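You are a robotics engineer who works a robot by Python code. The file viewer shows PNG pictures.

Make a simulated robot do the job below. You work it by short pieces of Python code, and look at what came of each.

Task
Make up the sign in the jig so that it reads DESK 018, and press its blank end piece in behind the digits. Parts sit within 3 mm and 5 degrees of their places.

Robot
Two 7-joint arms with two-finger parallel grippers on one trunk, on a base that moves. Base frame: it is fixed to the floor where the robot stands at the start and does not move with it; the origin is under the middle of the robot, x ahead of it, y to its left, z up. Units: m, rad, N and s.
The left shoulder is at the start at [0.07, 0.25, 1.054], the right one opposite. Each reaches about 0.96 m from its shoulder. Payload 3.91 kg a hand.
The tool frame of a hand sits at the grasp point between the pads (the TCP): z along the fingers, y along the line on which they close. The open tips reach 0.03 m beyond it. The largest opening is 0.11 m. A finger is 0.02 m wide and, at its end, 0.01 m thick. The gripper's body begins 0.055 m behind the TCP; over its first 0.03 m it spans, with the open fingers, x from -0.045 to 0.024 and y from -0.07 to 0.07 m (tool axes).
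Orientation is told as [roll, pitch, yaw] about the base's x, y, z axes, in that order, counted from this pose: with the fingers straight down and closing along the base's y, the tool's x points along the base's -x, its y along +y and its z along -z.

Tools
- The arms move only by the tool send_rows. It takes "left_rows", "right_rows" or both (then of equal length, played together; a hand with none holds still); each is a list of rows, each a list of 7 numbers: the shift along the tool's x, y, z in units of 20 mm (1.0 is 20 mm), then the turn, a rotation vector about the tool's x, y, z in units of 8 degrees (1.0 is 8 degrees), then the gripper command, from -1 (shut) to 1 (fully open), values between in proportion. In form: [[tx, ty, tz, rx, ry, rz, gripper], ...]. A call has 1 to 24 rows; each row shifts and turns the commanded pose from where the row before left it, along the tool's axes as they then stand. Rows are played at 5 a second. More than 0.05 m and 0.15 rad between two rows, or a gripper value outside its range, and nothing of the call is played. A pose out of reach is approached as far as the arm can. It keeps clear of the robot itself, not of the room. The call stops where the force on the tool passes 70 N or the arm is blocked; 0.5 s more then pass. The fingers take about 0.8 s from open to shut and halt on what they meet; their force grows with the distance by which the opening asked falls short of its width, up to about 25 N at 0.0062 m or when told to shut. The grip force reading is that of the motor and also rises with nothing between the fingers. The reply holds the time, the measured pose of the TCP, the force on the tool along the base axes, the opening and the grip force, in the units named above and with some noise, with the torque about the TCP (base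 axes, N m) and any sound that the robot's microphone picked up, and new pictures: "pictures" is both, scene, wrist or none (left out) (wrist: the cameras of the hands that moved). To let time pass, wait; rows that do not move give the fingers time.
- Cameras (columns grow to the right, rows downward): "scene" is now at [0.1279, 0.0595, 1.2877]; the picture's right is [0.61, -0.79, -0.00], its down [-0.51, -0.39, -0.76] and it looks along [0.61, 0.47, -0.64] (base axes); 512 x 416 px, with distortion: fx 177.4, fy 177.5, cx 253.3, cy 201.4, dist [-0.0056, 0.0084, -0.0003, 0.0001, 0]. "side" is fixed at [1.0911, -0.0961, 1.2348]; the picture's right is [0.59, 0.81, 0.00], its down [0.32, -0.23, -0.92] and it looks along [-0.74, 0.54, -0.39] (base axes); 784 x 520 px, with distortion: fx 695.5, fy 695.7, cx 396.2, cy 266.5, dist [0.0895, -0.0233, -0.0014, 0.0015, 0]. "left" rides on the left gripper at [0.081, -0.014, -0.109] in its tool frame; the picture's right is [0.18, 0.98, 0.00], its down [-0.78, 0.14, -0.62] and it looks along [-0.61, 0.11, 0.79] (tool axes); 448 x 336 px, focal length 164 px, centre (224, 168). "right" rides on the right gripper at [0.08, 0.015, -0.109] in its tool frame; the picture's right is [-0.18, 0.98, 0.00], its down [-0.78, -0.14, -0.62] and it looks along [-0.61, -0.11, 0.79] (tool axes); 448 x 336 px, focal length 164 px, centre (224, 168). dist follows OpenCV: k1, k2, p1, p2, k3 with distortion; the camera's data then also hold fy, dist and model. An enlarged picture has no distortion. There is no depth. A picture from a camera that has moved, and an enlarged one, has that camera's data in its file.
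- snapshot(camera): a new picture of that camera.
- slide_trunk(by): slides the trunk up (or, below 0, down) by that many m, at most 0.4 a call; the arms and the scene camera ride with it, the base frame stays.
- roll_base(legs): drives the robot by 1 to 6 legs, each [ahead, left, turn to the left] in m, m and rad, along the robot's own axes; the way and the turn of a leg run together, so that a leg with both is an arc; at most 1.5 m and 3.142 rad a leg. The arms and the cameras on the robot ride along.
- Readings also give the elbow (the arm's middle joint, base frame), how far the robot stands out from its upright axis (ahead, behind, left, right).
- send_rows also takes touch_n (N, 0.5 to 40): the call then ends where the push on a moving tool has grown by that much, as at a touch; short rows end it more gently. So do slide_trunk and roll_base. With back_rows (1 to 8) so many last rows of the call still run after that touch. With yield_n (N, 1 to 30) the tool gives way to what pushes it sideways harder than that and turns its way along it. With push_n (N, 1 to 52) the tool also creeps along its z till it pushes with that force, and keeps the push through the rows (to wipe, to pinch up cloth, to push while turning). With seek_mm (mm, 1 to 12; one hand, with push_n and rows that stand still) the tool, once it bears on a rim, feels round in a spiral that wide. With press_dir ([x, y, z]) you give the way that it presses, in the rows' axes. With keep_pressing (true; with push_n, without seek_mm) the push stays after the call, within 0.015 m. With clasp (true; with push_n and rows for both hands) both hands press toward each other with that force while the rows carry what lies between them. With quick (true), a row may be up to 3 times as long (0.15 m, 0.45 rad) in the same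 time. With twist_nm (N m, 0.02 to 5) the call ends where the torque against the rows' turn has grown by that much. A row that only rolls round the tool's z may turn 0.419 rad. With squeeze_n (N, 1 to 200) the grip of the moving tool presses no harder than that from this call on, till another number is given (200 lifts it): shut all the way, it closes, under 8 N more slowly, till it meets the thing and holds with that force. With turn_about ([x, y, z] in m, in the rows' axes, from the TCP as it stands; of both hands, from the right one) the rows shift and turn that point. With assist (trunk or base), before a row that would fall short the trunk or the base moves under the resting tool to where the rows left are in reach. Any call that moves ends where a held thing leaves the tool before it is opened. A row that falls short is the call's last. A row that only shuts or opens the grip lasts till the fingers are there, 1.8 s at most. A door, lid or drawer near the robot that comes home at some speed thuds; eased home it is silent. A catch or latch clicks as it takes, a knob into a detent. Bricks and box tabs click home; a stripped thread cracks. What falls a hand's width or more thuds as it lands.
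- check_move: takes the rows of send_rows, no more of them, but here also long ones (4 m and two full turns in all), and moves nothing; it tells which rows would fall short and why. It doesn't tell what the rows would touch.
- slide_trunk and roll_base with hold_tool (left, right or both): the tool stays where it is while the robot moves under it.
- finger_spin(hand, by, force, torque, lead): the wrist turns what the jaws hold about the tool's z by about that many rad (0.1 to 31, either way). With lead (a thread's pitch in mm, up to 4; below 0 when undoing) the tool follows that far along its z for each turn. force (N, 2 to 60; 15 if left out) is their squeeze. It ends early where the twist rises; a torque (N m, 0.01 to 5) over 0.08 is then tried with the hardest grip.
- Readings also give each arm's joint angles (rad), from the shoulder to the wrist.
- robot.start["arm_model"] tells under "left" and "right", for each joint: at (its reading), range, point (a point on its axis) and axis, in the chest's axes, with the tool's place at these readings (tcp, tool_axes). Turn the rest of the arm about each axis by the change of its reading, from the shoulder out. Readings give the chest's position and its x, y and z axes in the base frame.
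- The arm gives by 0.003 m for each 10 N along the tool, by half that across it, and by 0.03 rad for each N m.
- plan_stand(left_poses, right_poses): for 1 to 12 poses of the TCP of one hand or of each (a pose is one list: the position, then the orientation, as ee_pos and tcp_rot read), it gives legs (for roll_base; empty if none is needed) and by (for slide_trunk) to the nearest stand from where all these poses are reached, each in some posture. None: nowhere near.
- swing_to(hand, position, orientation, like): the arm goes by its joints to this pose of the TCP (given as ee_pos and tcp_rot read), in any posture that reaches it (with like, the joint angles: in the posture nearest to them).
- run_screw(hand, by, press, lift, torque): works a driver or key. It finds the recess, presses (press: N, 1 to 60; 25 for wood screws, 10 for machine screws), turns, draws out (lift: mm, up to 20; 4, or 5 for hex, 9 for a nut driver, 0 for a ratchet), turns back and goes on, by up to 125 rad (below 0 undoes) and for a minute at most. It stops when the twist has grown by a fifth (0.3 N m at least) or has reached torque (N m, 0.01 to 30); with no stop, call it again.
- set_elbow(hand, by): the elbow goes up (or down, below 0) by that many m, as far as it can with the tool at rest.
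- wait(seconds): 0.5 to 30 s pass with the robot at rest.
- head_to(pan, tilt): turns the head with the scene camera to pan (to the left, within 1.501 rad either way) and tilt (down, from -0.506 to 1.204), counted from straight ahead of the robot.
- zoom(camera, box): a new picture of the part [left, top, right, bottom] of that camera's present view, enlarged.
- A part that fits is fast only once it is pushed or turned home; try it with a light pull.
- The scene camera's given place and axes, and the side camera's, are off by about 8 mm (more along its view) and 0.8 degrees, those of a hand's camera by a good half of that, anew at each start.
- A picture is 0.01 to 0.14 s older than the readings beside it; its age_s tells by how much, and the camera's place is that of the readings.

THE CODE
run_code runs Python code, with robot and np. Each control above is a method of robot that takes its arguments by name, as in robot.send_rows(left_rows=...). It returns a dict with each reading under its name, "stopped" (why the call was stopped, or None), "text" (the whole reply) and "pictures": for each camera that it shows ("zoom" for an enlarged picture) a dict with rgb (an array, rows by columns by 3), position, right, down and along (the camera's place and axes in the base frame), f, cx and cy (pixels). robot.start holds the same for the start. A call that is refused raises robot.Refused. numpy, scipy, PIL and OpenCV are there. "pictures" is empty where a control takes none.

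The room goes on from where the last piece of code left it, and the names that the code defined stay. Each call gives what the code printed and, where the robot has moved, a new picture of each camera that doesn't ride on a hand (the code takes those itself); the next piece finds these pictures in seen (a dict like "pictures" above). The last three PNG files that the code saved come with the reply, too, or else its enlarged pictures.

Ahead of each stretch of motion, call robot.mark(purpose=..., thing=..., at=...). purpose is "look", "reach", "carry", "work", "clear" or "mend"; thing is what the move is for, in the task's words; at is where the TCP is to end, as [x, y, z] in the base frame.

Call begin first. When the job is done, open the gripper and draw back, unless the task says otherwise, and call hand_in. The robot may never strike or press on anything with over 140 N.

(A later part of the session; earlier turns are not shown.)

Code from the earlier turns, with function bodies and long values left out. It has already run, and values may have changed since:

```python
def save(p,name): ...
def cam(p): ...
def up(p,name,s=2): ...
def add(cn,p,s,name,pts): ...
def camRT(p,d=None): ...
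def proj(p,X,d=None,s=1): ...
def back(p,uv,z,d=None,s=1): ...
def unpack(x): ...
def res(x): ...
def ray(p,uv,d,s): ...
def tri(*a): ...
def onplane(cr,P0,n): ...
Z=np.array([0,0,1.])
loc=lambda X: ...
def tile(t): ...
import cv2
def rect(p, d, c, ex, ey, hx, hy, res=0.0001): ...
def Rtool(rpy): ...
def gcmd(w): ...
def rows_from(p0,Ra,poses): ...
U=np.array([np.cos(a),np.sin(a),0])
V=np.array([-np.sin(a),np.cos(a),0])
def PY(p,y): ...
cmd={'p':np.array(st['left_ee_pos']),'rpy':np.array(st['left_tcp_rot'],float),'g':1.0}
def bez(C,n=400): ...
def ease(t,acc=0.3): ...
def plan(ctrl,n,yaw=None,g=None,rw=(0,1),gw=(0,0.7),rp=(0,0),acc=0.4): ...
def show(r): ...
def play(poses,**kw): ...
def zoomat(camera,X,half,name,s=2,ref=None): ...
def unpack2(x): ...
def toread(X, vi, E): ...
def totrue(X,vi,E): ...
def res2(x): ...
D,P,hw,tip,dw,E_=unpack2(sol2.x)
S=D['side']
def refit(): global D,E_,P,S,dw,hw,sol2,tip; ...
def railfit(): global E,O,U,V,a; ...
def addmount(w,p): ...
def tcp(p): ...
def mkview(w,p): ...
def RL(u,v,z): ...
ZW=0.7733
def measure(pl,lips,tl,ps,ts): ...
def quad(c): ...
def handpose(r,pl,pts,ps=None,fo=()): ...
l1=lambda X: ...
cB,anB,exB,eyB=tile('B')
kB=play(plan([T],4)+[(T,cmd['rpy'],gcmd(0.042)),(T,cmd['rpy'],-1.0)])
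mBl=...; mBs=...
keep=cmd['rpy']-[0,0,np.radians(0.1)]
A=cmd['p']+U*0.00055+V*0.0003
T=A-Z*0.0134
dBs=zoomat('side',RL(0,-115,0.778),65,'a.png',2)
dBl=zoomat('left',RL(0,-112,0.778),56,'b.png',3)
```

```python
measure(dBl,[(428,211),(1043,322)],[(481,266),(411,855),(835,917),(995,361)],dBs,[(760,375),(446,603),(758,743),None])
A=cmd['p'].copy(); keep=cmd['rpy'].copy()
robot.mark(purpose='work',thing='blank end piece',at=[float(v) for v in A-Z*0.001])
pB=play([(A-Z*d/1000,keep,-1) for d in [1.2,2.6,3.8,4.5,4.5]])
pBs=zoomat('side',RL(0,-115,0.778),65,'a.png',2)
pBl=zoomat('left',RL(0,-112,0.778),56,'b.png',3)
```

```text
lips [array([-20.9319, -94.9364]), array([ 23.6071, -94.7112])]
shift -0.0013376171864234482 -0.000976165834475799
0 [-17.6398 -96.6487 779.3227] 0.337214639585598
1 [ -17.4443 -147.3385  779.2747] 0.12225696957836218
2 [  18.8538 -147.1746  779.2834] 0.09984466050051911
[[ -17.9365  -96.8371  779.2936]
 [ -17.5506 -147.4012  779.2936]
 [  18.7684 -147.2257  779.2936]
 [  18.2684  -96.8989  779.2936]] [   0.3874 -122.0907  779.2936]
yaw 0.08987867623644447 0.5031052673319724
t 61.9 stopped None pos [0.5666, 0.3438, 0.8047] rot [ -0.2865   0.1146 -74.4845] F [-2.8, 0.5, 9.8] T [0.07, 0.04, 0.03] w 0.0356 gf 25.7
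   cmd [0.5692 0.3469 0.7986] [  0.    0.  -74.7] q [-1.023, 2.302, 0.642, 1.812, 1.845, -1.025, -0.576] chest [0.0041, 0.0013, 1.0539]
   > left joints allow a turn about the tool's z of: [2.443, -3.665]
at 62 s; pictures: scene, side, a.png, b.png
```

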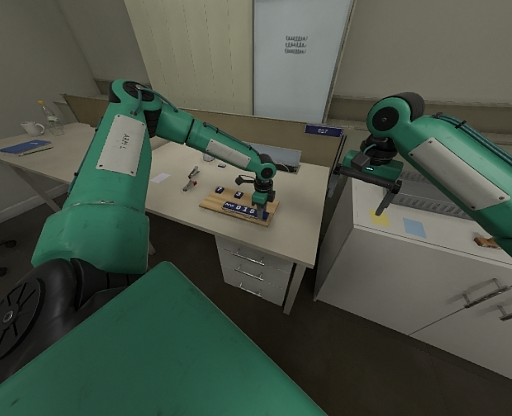

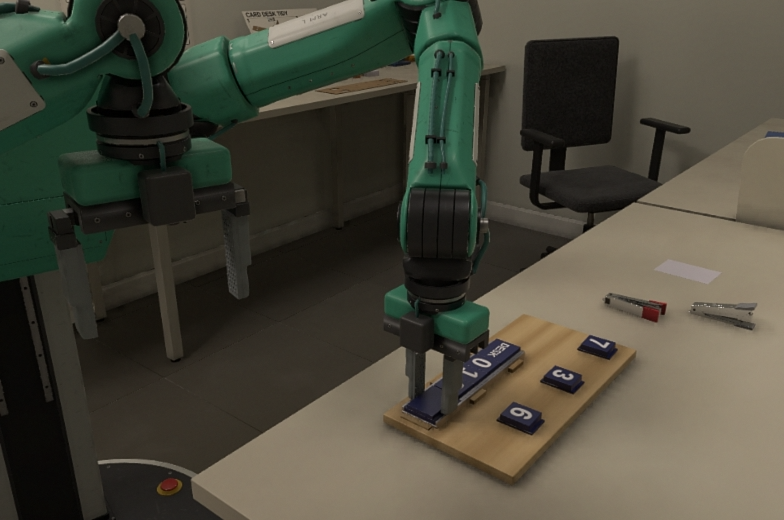

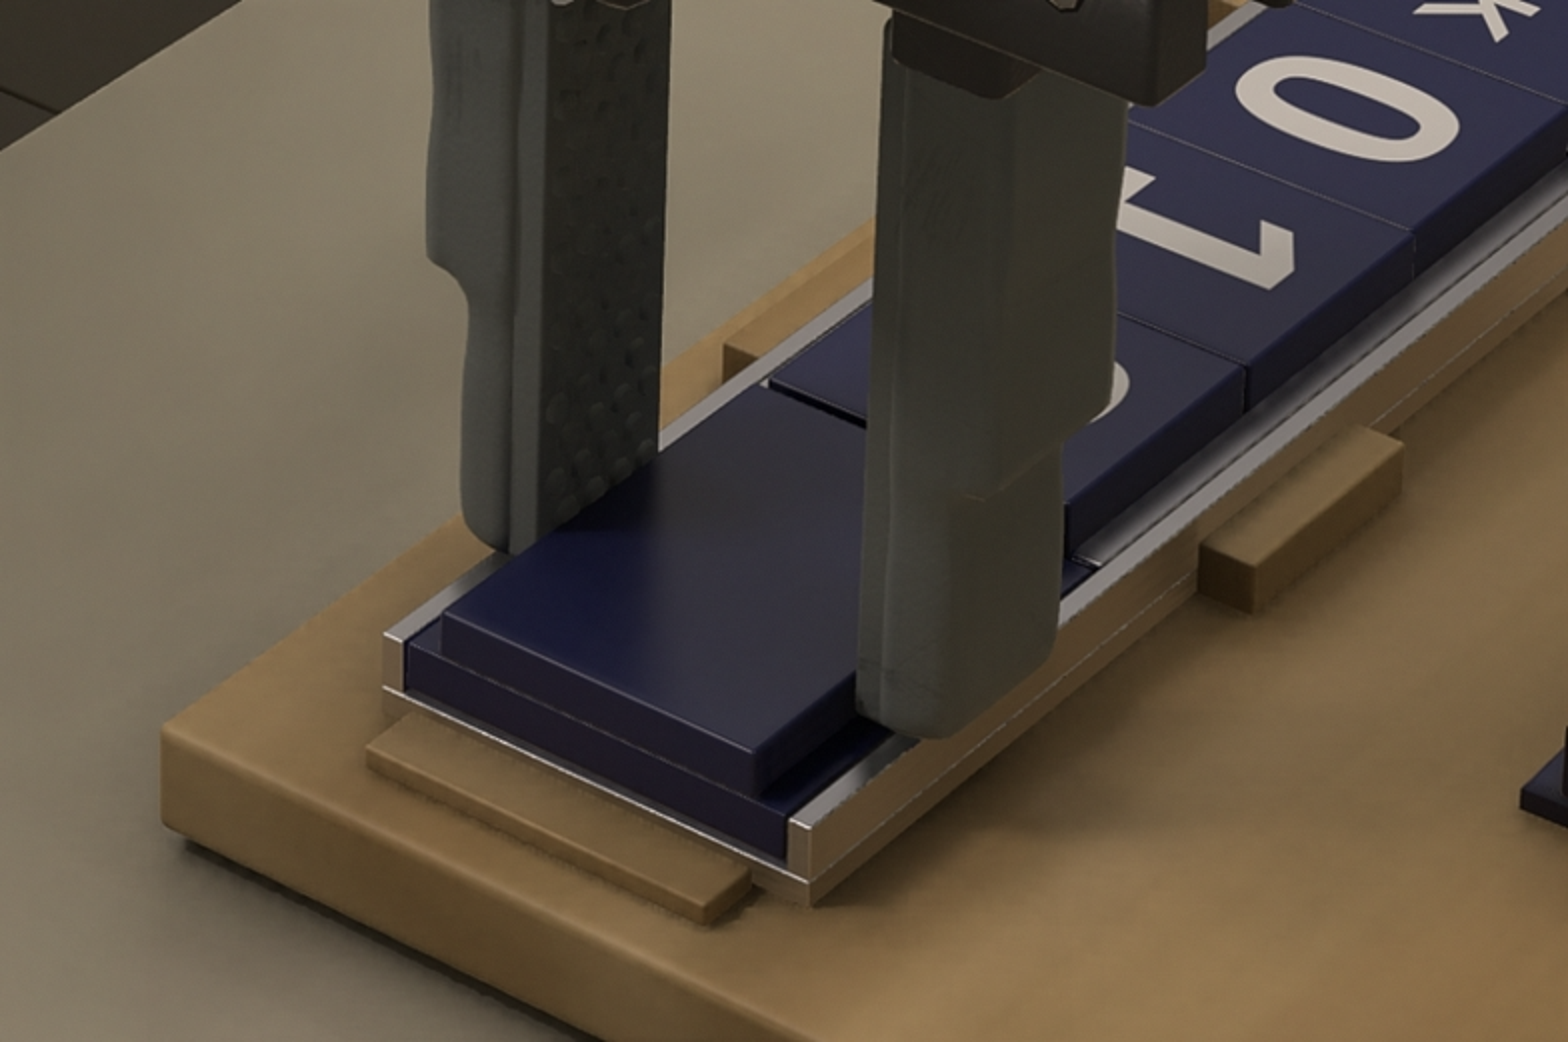

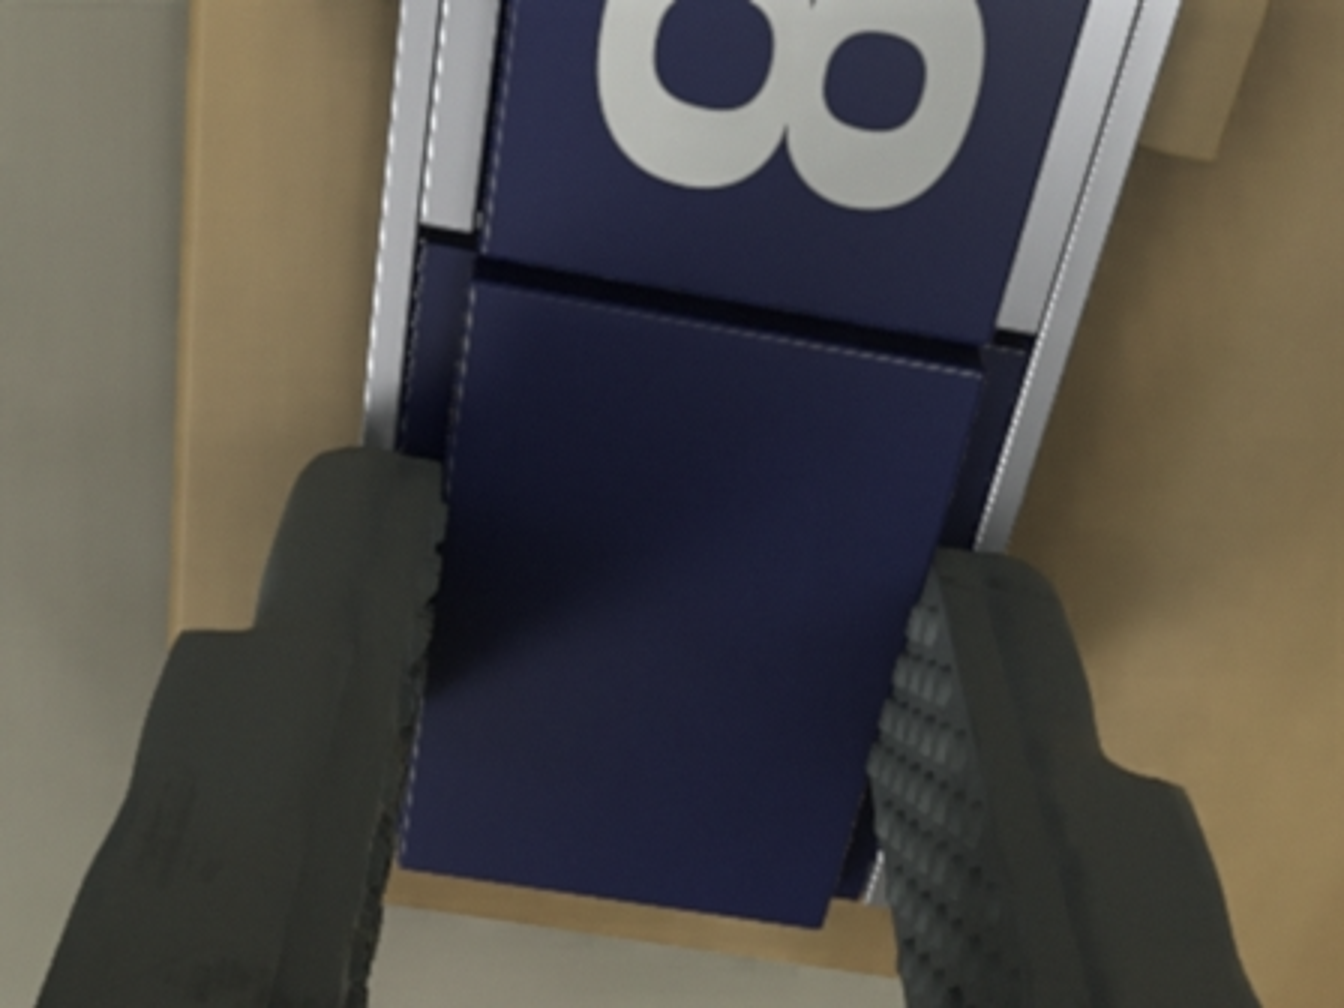

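```python
A=cmd['p'].copy()
robot.mark(purpose='work',thing='blank end piece',at=[float(A[0]),float(A[1]),0.8055])
uB=play([(A+Z*d/1000,keep,-1) for d in [1.8,3.6,4.8,5.6,5.6]])
uBs=zoomat('side',RL(0,-115,0.778),65,'a.png',2)
```

```text
t 63.2 stopped None pos [0.5666, 0.3439, 0.8051] rot [ -0.4011  -0.0573 -74.4272] F [-0.1, -0.9, -1.8] T [-0.01, 0.03, 0.05] w 0.0356 gf 25.0
   cmd [0.5692 0.3469 0.8042] [  0.    0.  -74.7] q [-1.019, 2.299, 0.642, 1.815, 1.847, -1.026, -0.576] chest [0.0033, 0.0008, 1.0539]
   > left joints allow a turn about the tool's z of: [2.443, -3.665]
at 63 s; pictures: scene, side, a.png
```

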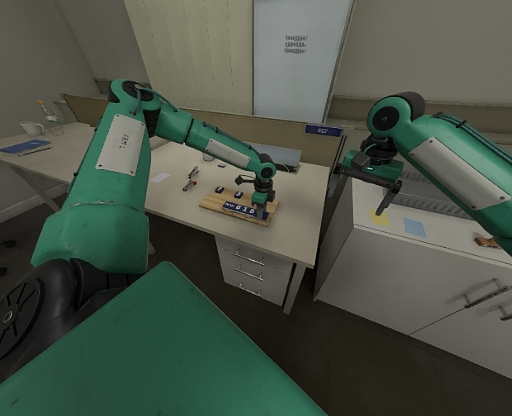

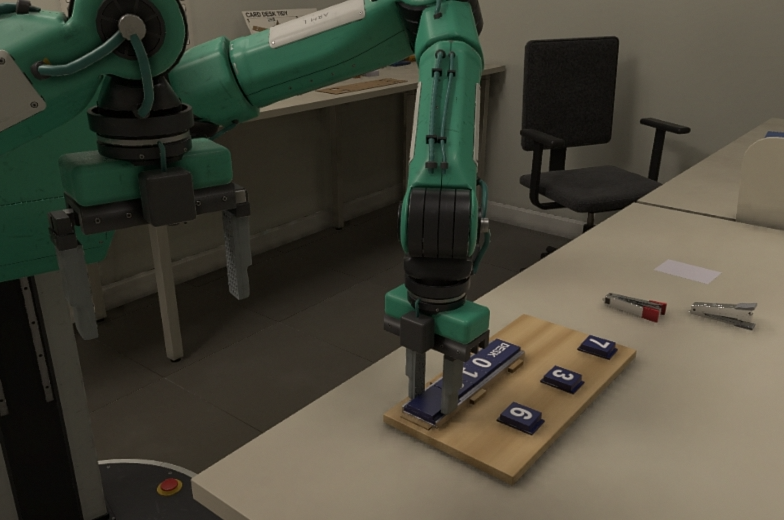

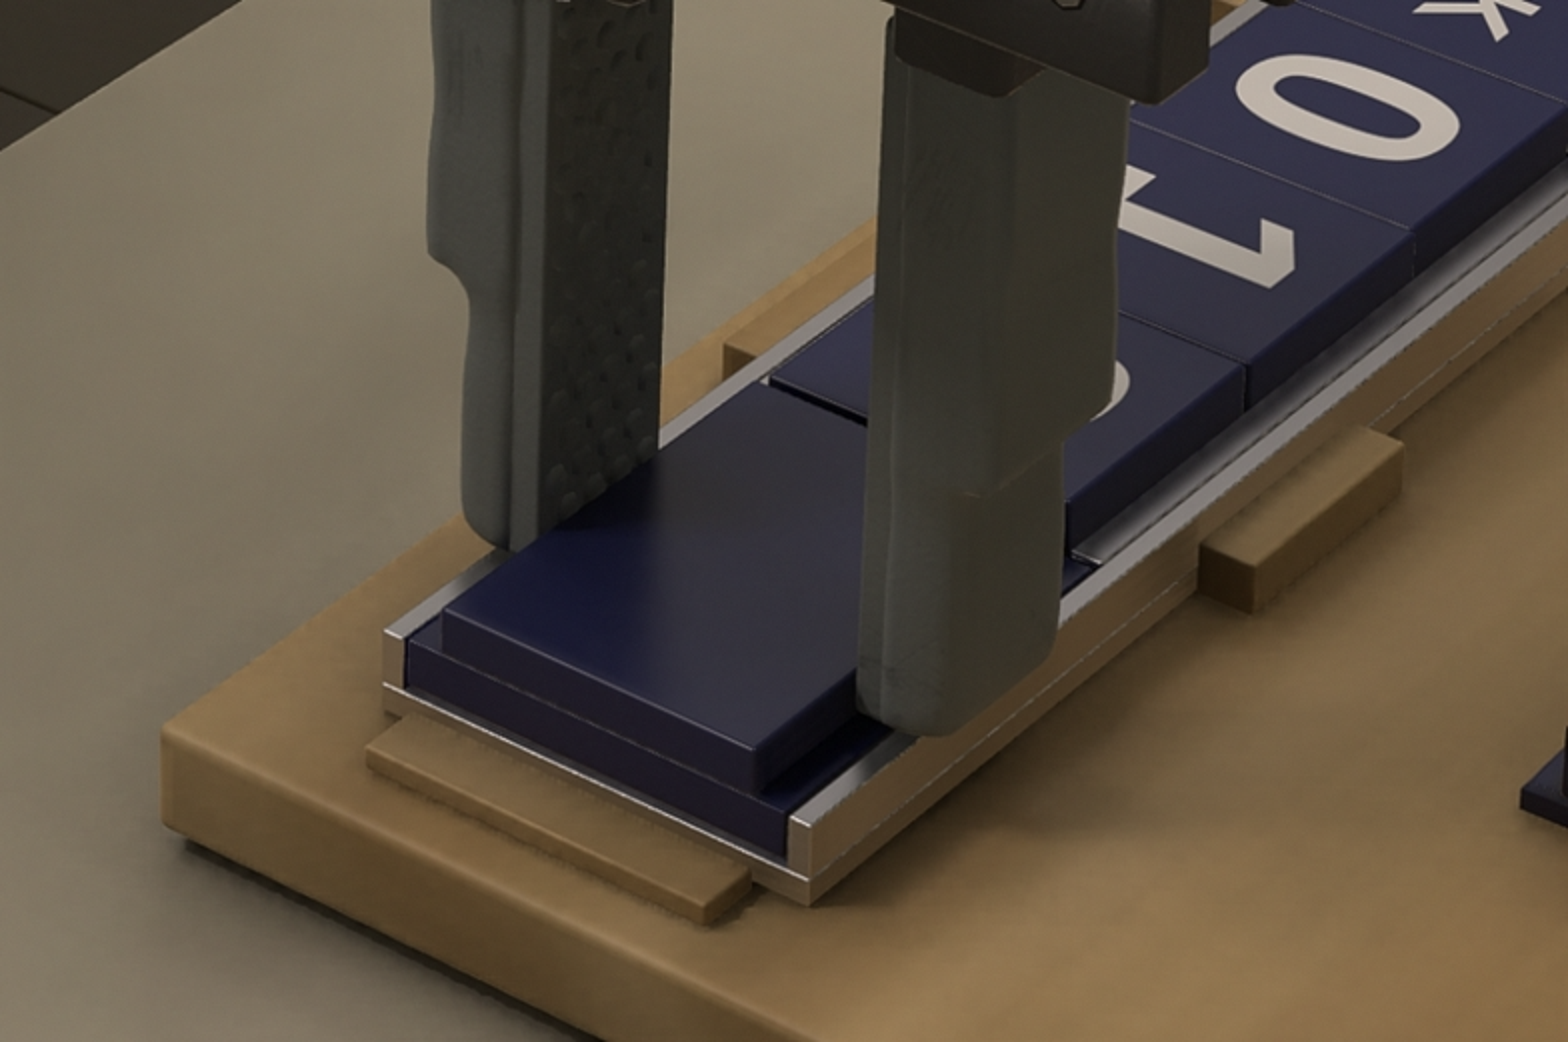

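```python
A=cmd['p'].copy()
uB=play([(A+Z*d/1000,keep,-1) for d in [0.7,1.3,1.3]])
uBs2=zoomat('side',RL(0,-115,0.778),65,'a.png',2)
def sh(a,b,box):
    g=lambda p:cv2.cvtColor(np.asarray(p['rgb']).astype(np.uint8),cv2.COLOR_RGB2GRAY).astype(np.float32)
    x0,y0,x1,y1=[v//2 for v in box]; t=cv2.resize(g(a)[y0:y1,x0:x1],None,fx=4,fy=4,interpolation=cv2.INTER_CUBIC); s=cv2.resize(g(b)[y0-12:y1+12,x0-12:x1+12],None,fx=4,fy=4,interpolation=cv2.INTER_CUBIC)
    m=cv2.matchTemplate(s,t,cv2.TM_CCOEFF_NORMED); _,v,_,l=cv2.minMaxLoc(m); return (np.array(l)-48)/2,round(v,2)
for n,box in [('rail end',(780,805,830,870)),('blank corner',(720,730,790,780))]: print(n,sh(pBs,uBs2,box))
```

```text
t 63.8 stopped None pos [0.566, 0.3432, 0.8054] rot [ -0.3438  -0.3438 -74.4845] F [-0.5, -1.0, -2.1] T [-0.15, -0.03, 0.02] w 0.0356 gf 25.3
   cmd [0.5692 0.3469 0.8055] [  0.    0.  -74.7] q [-1.018, 2.295, 0.644, 1.817, 1.848, -1.026, -0.579] chest [0.0034, 0.001, 1.0539]
   > left joints allow a turn about the tool's z of: [2.443, -3.665]
rail end (array([  1., -16.]), 0.98)
blank corner (array([  1., -16.]), 1.0)
at 64 s; pictures: scene, side, a.png
```

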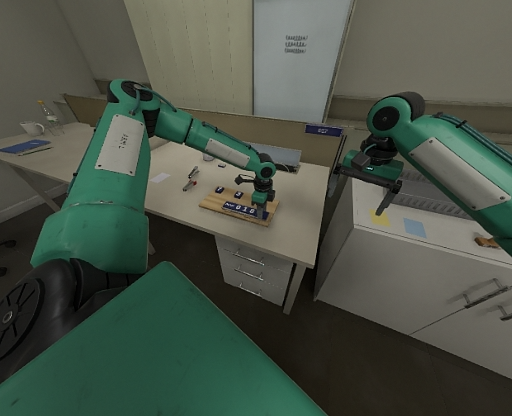

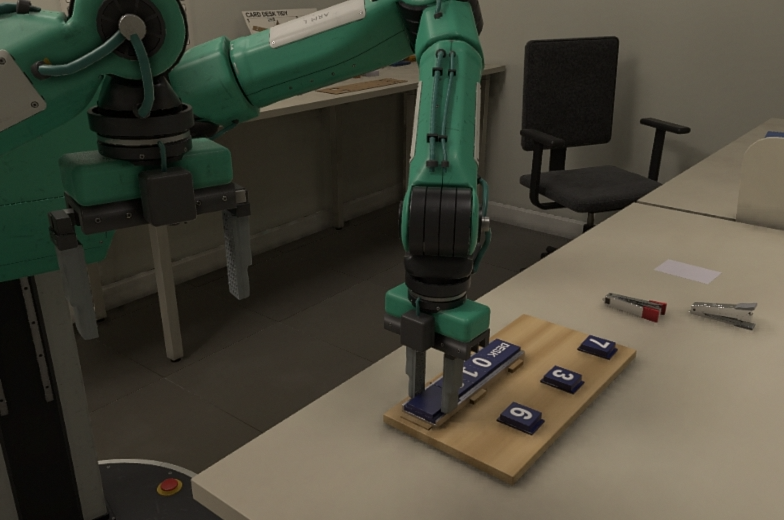

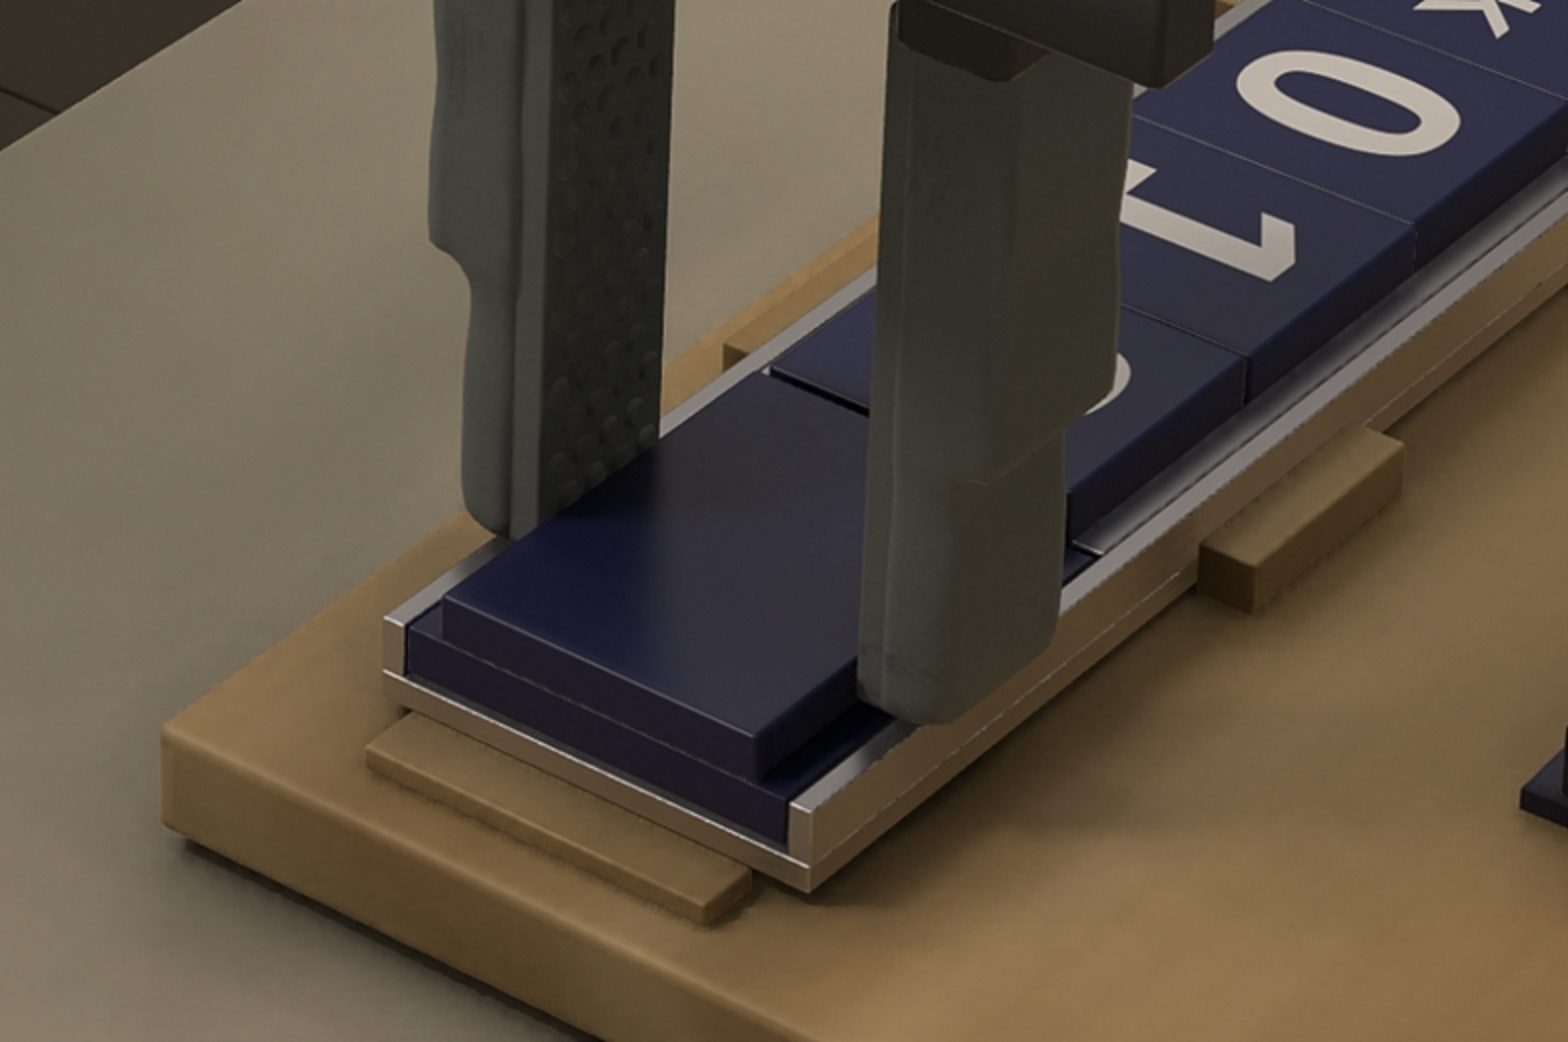

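```python
A=cmd['p'].copy()
robot.mark(purpose='work',thing='blank end piece',at=[float(A[0]),float(A[1]),0.804])
r=play([(A-Z*d/1000,keep,-1) for d in [1.2,2.8,3.7]])
T=cmd['p']+[-0.05,0.0,0.15]
robot.mark(purpose='clear',thing='blank end piece',at=[float(v) for v in T])
r=play([(cmd['p'],keep,gcmd(0.05))])
r=play(plan([cmd['p']+[0,0,0.08],T],10,g=1.0,gw=(0,0.7)))
f1=zoomat('side',RL(20,-40,0.775),135,'a.png',2)
f2=zoomat('scene',RL(30,-20,0.775),45,'b.png',3)
f3=zoomat('side',RL(0,-115,0.778),65,'c.png',2)
for n,box in [('rail end',(780,805,830,870)),('blank corner',(720,730,790,780))]: print(n,sh(pBs,f3,box))
```

```text
t 64.6 stopped None pos [0.5667, 0.3441, 0.803] rot [ -0.3438   0.     -74.5418] F [-1.3, -0.1, 3.0] T [0.07, 0.05, 0.0] w 0.0356 gf 25.2
   cmd [0.5692 0.3469 0.8018] [  0.    0.  -74.7] q [-1.021, 2.3, 0.642, 1.815, 1.843, -1.025, -0.574] chest [0.0029, 0.0007, 1.054]
   > left joints allow a turn about the tool's z of: [2.443, -3.665]
t 65.2 stopped None pos [0.5676, 0.3449, 0.8022] rot [ -0.3438  -0.0573 -75.0002] F [0.0, -0.5, 0.2] T [0.02, 0.03, 0.02] w 0.0509 gf 0.0
   cmd [0.5692 0.3469 0.8018] [  0.    0.  -74.7] q [-1.023, 2.3, 0.642, 1.813, 1.843, -1.025, -0.583] chest [0.0033, 0.0009, 1.0539]
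   > left joints allow a turn about the tool's z of: [2.443, -3.665]
t 67.5 stopped None pos [0.5176, 0.3439, 0.9521] rot [  0.1146  -0.2292 -74.9429] F [-0.7, -0.7, -0.1] T [0.01, -0.01, -0.01] w 0.1095 gf 0.0
   cmd [0.5192 0.3469 0.9518] [  0.    0.  -74.7] q [-0.672, 2.189, 0.668, 1.967, 1.974, -1.302, -0.574] chest [0.0028, 0.0009, 1.054]
   > left joints allow a turn about the tool's z of: [2.443, -3.84]
rail end (array([ 0. , -0.5]), 0.99)
blank corner (array([1., 0.]), 0.99)
at 68 s; pictures: scene, side, a.png, b.png, c.png
```

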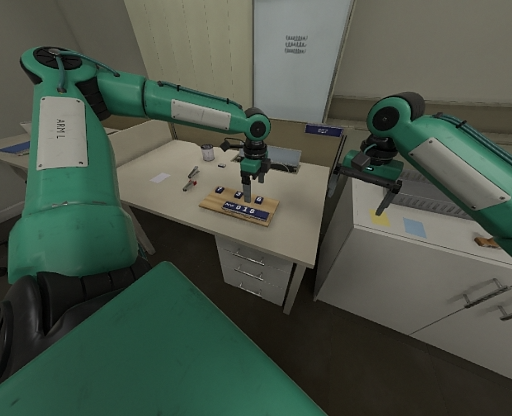

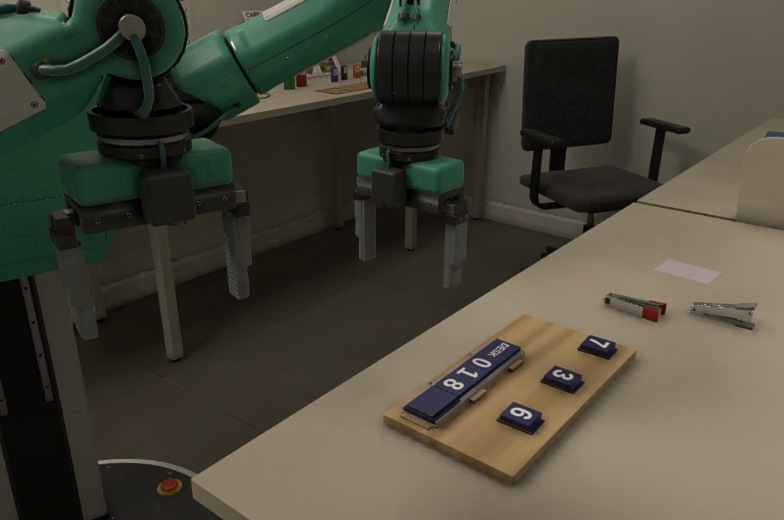

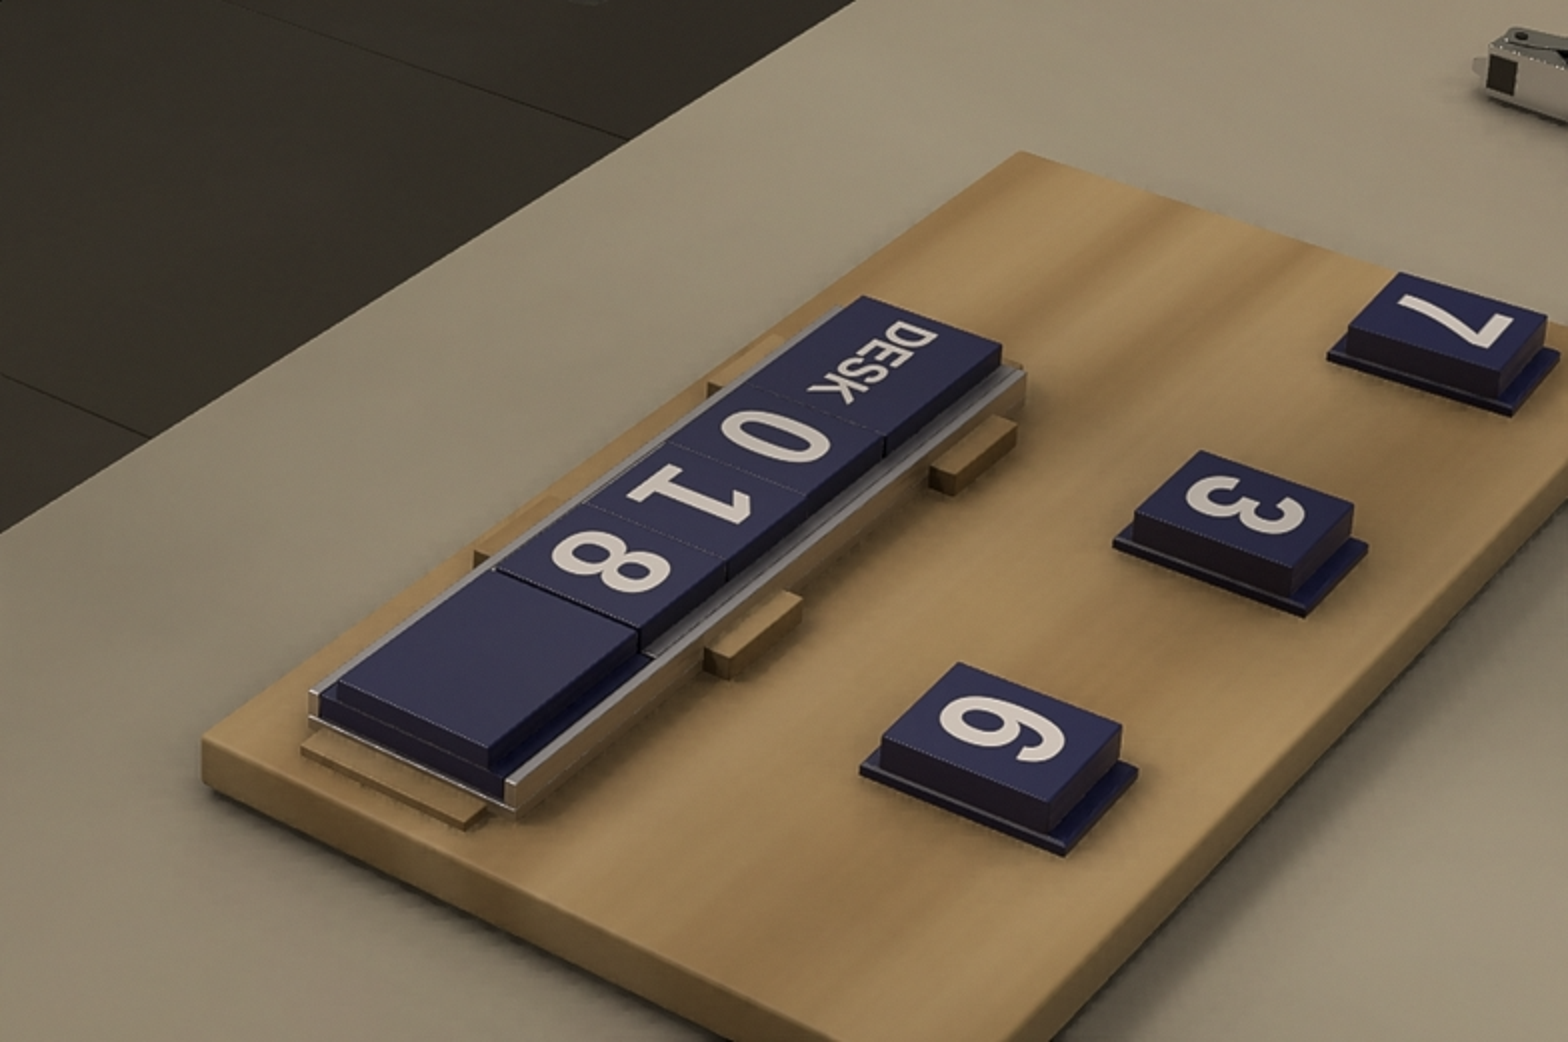

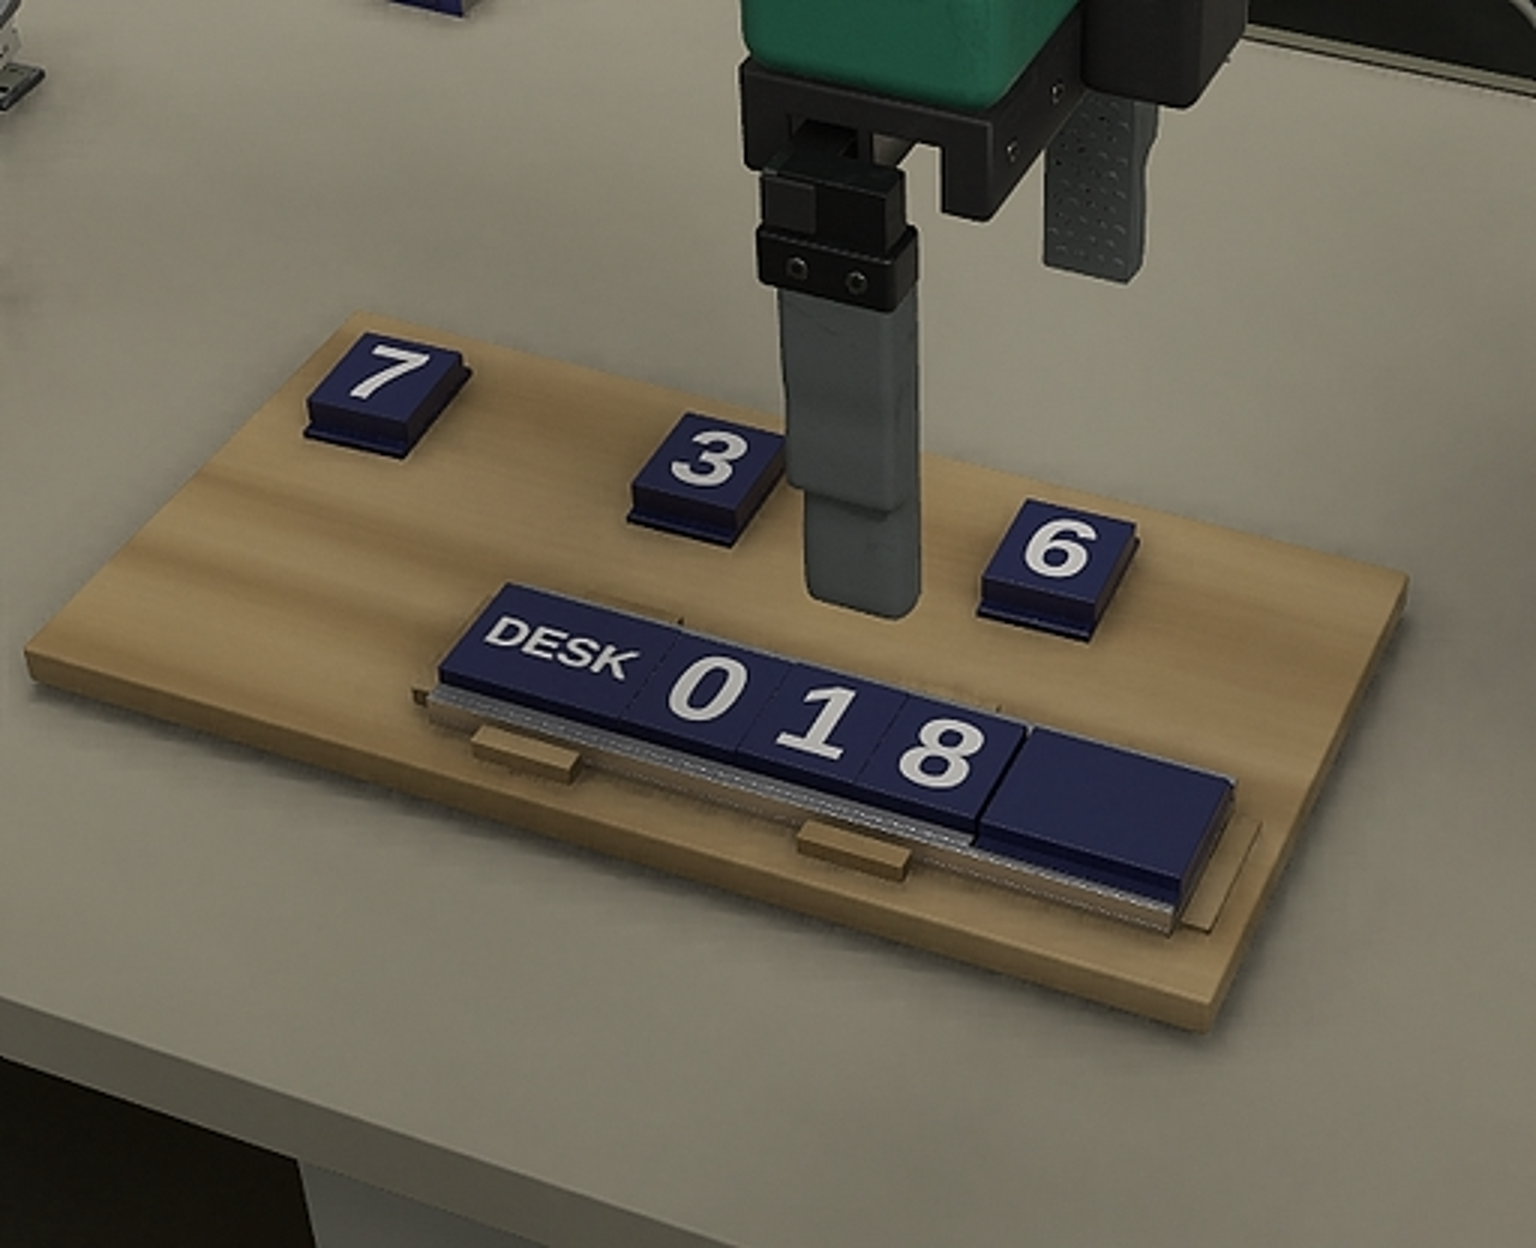

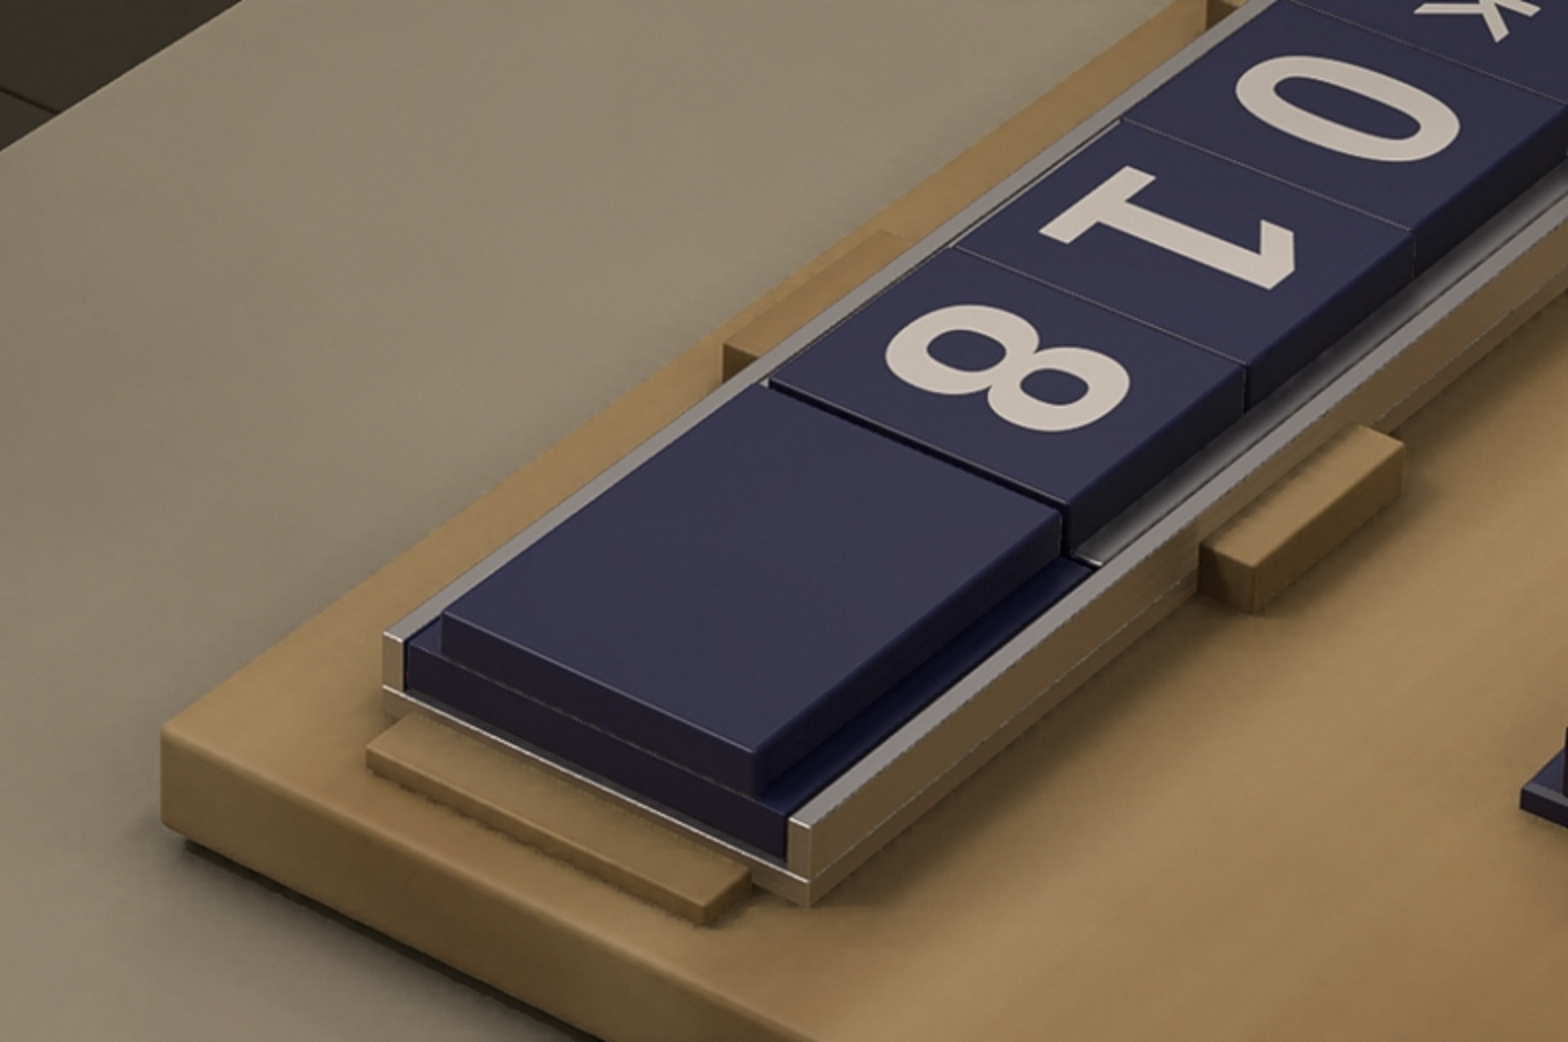

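Request:
hand_in()

```text
Handed in.
```

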